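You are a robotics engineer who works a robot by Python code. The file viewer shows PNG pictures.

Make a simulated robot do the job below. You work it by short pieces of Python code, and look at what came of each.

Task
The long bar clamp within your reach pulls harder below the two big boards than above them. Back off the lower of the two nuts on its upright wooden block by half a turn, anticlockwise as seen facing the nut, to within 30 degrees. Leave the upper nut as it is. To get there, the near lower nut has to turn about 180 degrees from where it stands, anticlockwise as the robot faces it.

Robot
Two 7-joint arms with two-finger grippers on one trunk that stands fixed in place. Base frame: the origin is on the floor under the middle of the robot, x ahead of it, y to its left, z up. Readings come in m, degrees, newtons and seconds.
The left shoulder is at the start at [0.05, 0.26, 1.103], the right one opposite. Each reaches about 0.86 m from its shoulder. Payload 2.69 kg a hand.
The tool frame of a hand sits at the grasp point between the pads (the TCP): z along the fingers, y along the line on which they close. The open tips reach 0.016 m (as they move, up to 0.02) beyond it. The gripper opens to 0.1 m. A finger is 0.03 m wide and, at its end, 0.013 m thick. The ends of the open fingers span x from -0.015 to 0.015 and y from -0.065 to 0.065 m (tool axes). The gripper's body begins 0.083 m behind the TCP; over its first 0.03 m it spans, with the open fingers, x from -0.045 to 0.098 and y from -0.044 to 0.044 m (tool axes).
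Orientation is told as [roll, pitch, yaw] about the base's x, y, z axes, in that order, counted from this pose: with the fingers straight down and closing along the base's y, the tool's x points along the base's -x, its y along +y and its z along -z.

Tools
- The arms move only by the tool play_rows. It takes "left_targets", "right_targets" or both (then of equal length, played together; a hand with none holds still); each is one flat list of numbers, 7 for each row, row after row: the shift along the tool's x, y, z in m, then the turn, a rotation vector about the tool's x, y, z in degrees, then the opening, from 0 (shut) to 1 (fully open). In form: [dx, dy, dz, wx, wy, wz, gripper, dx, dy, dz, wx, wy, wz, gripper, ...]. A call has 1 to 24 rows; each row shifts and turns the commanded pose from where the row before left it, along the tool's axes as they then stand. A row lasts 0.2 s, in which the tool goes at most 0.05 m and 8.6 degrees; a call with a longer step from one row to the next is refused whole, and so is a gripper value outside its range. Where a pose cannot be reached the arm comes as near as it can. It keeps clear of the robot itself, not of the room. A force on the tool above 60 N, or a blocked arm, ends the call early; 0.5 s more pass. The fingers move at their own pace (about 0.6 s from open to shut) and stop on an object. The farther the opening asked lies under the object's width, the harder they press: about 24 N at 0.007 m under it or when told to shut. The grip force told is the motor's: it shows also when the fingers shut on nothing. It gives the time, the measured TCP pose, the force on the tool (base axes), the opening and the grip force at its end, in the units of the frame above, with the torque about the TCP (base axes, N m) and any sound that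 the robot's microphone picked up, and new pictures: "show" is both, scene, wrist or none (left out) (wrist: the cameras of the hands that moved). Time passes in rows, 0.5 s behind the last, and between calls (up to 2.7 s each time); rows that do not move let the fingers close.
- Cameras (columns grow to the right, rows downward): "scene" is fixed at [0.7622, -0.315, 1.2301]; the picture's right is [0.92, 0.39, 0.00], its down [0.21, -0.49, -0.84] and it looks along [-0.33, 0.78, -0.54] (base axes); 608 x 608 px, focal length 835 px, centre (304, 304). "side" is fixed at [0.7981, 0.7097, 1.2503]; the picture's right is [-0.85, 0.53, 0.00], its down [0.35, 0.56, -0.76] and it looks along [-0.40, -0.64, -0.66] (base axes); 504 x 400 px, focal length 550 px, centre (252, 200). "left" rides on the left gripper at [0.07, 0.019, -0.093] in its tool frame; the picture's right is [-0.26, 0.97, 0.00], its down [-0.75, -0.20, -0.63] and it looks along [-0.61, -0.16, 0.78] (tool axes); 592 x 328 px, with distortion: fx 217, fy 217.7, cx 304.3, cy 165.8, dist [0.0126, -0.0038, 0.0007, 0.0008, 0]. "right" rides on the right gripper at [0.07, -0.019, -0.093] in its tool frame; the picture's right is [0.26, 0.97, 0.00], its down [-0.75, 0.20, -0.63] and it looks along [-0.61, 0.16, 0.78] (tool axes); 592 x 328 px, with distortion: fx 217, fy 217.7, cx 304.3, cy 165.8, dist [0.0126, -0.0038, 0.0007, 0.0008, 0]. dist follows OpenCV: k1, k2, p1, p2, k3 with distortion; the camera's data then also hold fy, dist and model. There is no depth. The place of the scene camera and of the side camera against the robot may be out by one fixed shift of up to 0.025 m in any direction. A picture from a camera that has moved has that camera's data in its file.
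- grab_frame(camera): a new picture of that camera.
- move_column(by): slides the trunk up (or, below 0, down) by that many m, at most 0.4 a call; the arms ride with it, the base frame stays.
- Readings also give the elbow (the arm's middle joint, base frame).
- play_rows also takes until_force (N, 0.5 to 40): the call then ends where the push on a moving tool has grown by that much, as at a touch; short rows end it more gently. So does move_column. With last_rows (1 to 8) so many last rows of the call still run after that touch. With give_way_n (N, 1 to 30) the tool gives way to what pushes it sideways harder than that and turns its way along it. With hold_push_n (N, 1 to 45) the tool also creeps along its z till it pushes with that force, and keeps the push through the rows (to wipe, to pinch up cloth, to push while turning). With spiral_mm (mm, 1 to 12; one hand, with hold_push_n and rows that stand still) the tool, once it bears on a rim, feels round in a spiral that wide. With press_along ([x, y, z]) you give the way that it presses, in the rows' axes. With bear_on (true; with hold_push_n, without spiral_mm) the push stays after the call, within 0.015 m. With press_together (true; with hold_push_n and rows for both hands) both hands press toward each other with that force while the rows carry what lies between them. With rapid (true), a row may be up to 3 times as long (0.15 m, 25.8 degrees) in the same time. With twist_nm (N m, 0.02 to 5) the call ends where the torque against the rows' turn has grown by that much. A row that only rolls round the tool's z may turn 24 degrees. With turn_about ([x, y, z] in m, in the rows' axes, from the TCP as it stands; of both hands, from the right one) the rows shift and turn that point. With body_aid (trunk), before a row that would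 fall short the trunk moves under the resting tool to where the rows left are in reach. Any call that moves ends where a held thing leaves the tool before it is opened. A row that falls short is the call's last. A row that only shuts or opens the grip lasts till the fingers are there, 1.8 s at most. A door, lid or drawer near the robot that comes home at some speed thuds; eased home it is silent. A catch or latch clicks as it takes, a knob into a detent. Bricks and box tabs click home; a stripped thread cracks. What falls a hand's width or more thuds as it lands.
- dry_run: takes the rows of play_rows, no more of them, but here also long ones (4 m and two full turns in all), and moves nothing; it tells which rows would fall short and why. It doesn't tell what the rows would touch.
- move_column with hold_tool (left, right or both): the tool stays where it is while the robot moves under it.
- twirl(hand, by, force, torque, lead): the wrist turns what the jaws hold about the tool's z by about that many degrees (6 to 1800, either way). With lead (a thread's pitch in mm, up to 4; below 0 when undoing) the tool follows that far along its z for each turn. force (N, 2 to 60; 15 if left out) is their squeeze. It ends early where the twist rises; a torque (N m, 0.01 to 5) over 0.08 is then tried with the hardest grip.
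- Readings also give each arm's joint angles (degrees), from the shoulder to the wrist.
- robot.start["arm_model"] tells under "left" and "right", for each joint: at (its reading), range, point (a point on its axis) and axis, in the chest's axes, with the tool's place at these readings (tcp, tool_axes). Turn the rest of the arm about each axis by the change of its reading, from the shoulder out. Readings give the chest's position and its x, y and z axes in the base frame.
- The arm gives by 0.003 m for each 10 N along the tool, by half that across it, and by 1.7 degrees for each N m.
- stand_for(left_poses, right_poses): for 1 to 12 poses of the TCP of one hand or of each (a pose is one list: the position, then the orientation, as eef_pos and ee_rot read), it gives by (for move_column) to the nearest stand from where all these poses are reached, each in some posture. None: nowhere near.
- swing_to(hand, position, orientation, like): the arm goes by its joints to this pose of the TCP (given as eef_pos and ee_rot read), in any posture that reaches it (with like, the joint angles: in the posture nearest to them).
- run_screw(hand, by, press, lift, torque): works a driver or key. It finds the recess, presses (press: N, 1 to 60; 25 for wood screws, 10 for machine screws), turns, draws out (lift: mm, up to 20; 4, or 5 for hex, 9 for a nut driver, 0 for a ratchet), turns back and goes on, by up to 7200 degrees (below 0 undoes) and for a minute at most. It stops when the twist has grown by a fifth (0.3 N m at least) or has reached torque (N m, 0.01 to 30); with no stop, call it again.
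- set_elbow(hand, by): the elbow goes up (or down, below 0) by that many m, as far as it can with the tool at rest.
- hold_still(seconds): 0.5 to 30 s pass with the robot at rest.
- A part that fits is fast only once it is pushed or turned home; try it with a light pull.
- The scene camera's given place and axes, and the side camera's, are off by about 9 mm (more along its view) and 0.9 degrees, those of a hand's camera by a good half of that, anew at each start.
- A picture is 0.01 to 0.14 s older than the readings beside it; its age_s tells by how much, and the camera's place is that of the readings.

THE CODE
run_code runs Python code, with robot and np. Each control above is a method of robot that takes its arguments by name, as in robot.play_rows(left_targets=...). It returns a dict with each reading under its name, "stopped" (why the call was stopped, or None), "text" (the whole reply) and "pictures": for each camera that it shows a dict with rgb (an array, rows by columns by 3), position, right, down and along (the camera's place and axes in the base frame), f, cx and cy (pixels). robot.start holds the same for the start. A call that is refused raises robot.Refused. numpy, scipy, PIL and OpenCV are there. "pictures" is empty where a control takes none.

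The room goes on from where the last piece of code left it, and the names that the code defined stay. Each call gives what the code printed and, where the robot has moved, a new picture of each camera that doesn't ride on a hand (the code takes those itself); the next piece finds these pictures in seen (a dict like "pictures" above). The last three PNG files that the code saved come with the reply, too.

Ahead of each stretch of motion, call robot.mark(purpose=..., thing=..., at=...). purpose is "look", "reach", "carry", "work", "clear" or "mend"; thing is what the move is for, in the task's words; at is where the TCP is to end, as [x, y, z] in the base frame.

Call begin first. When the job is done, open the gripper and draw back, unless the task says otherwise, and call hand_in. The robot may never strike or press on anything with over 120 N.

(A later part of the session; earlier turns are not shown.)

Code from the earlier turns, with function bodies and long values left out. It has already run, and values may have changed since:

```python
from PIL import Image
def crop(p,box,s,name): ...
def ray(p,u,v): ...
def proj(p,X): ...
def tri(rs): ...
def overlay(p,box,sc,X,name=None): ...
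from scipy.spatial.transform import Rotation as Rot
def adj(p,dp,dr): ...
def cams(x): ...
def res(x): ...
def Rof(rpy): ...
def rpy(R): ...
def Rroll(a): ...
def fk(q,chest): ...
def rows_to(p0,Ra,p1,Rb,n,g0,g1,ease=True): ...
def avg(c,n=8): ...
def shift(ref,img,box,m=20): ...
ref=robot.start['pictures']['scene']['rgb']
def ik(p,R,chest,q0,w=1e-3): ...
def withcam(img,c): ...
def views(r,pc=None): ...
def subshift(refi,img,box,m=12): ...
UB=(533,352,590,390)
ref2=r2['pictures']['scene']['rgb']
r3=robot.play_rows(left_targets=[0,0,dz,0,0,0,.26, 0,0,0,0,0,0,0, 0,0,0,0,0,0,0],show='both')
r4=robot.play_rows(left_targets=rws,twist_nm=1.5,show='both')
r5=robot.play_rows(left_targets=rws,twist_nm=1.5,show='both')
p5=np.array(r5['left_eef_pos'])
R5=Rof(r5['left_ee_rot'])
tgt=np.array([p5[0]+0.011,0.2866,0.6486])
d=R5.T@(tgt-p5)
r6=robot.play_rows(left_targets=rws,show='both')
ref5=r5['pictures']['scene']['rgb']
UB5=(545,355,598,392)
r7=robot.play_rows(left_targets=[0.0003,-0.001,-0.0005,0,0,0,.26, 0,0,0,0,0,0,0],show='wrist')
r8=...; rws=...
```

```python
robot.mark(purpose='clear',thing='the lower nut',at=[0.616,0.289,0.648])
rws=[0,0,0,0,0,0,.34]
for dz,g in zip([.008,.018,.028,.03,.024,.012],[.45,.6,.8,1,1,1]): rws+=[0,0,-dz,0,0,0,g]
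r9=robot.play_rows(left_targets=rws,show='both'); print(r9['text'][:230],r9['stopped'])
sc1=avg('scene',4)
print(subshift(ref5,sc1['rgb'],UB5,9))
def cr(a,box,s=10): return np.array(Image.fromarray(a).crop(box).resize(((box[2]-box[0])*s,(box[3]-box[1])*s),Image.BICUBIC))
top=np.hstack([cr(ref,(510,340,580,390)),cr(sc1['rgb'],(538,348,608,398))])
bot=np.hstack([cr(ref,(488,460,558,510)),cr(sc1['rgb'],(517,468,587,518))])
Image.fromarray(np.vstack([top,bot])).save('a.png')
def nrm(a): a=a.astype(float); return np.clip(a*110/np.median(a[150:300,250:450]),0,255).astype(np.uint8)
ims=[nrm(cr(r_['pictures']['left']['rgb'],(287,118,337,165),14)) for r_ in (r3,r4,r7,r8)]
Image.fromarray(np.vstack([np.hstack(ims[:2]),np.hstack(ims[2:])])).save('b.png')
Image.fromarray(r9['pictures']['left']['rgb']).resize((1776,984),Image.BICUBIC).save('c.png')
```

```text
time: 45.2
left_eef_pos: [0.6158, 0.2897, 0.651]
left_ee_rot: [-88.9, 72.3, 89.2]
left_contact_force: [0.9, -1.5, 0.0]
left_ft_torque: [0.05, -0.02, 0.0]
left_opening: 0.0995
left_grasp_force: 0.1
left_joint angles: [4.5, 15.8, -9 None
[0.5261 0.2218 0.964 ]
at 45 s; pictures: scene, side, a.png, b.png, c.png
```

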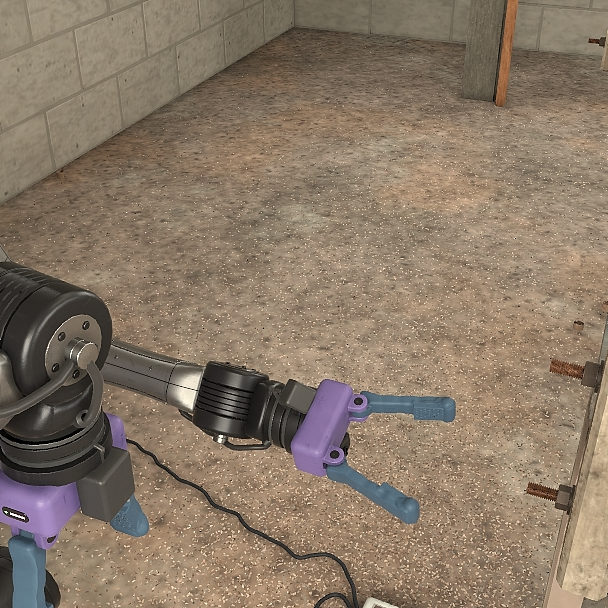

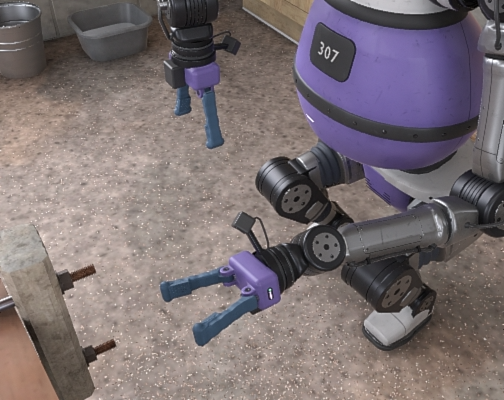

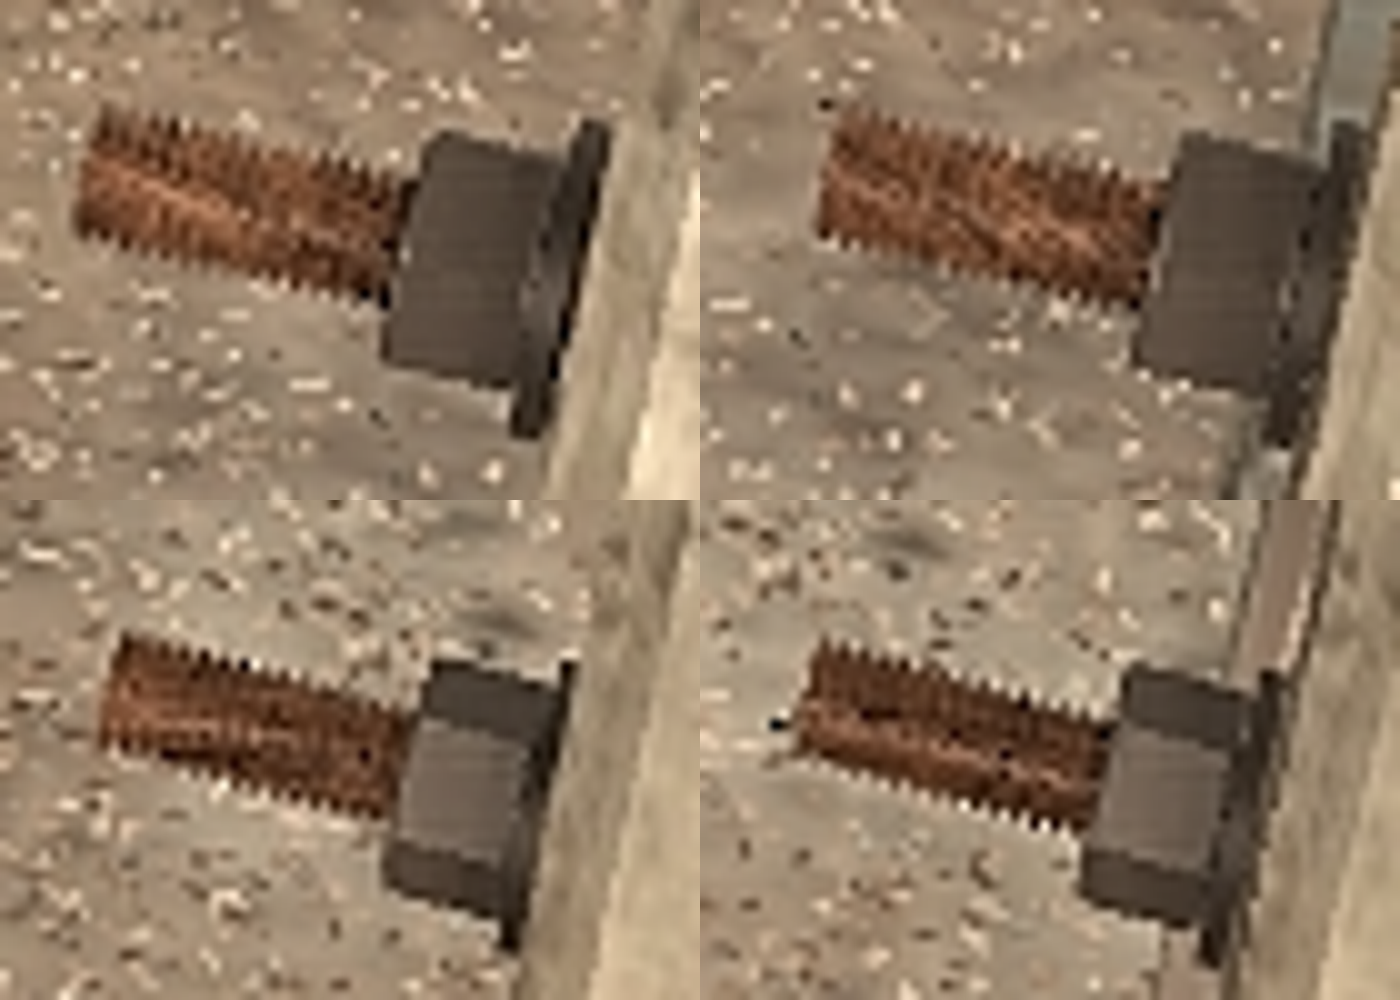

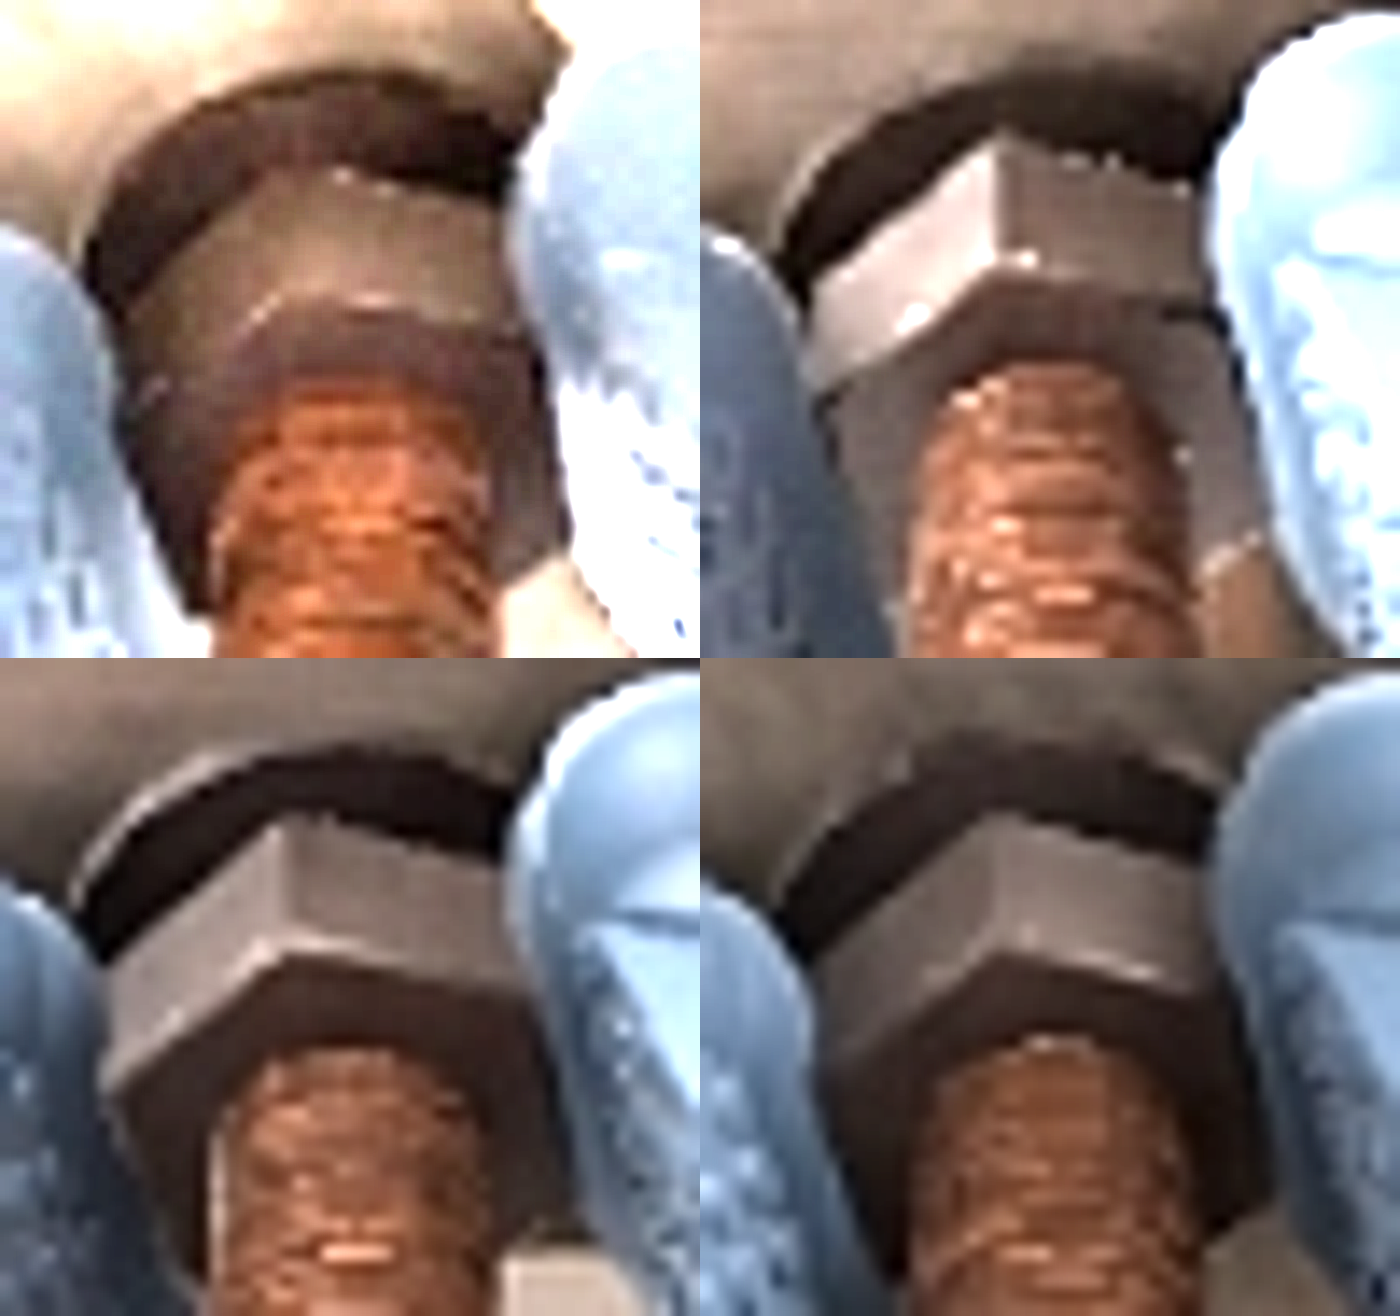

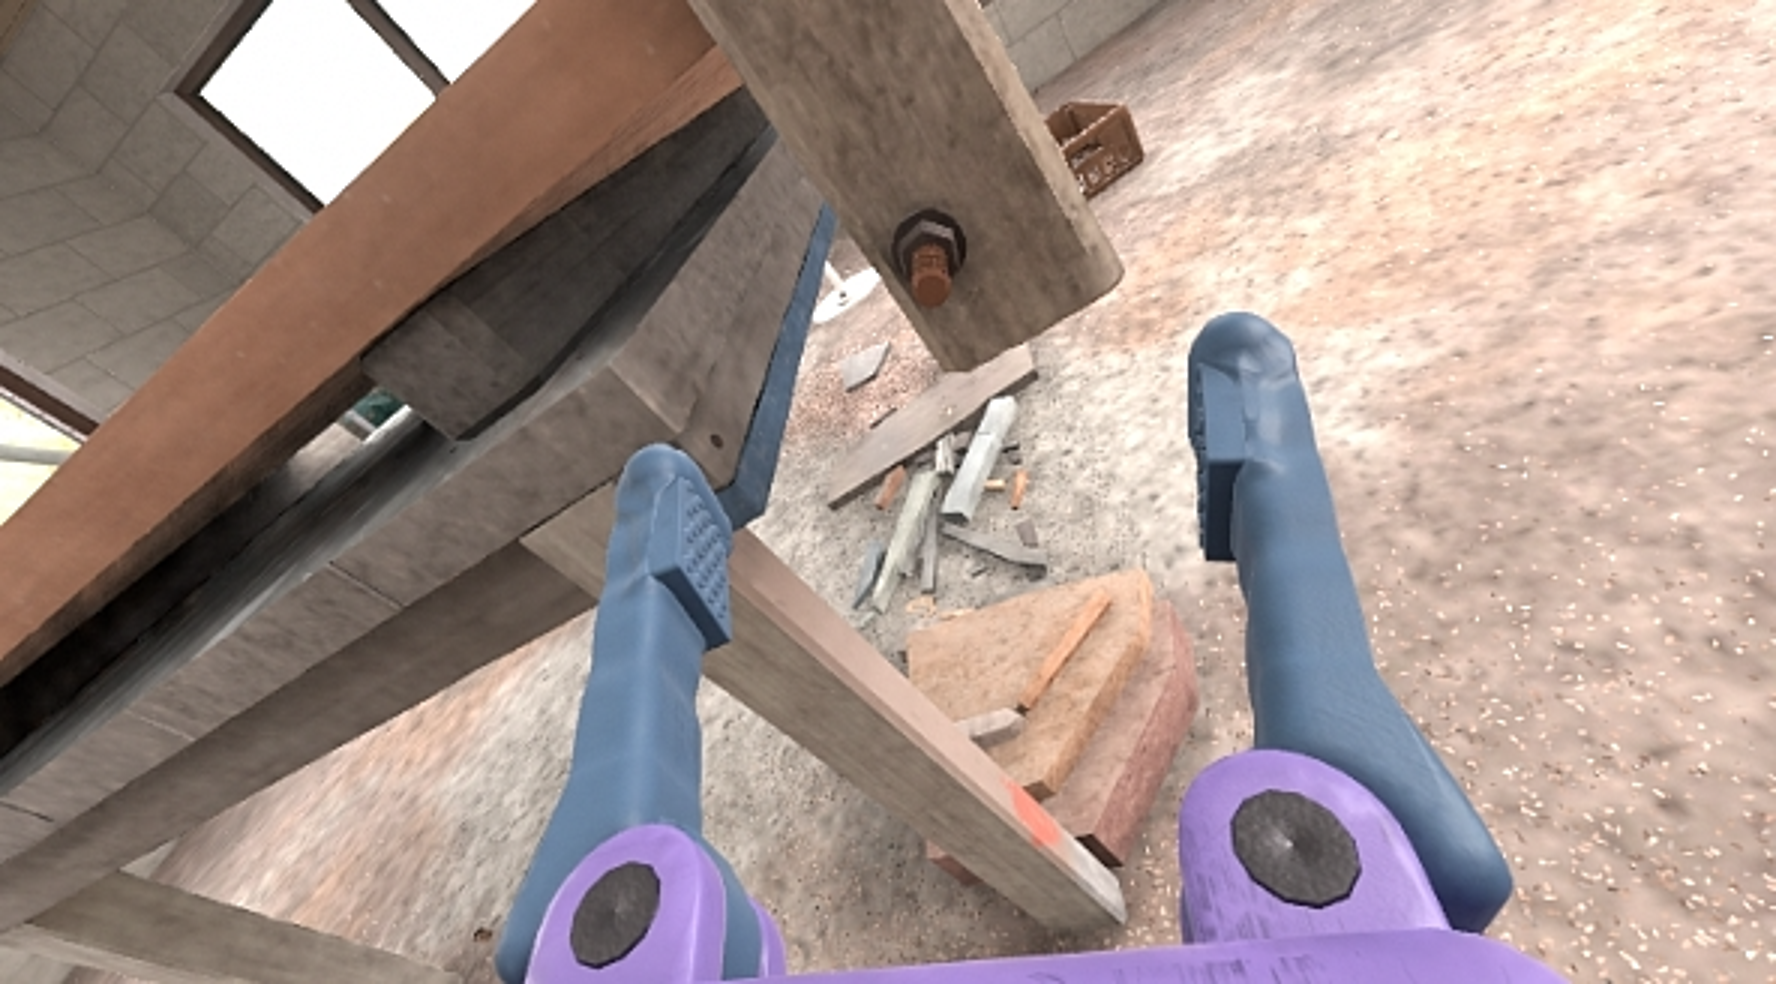

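Request:
hand_in()

```text
Handed in.
```

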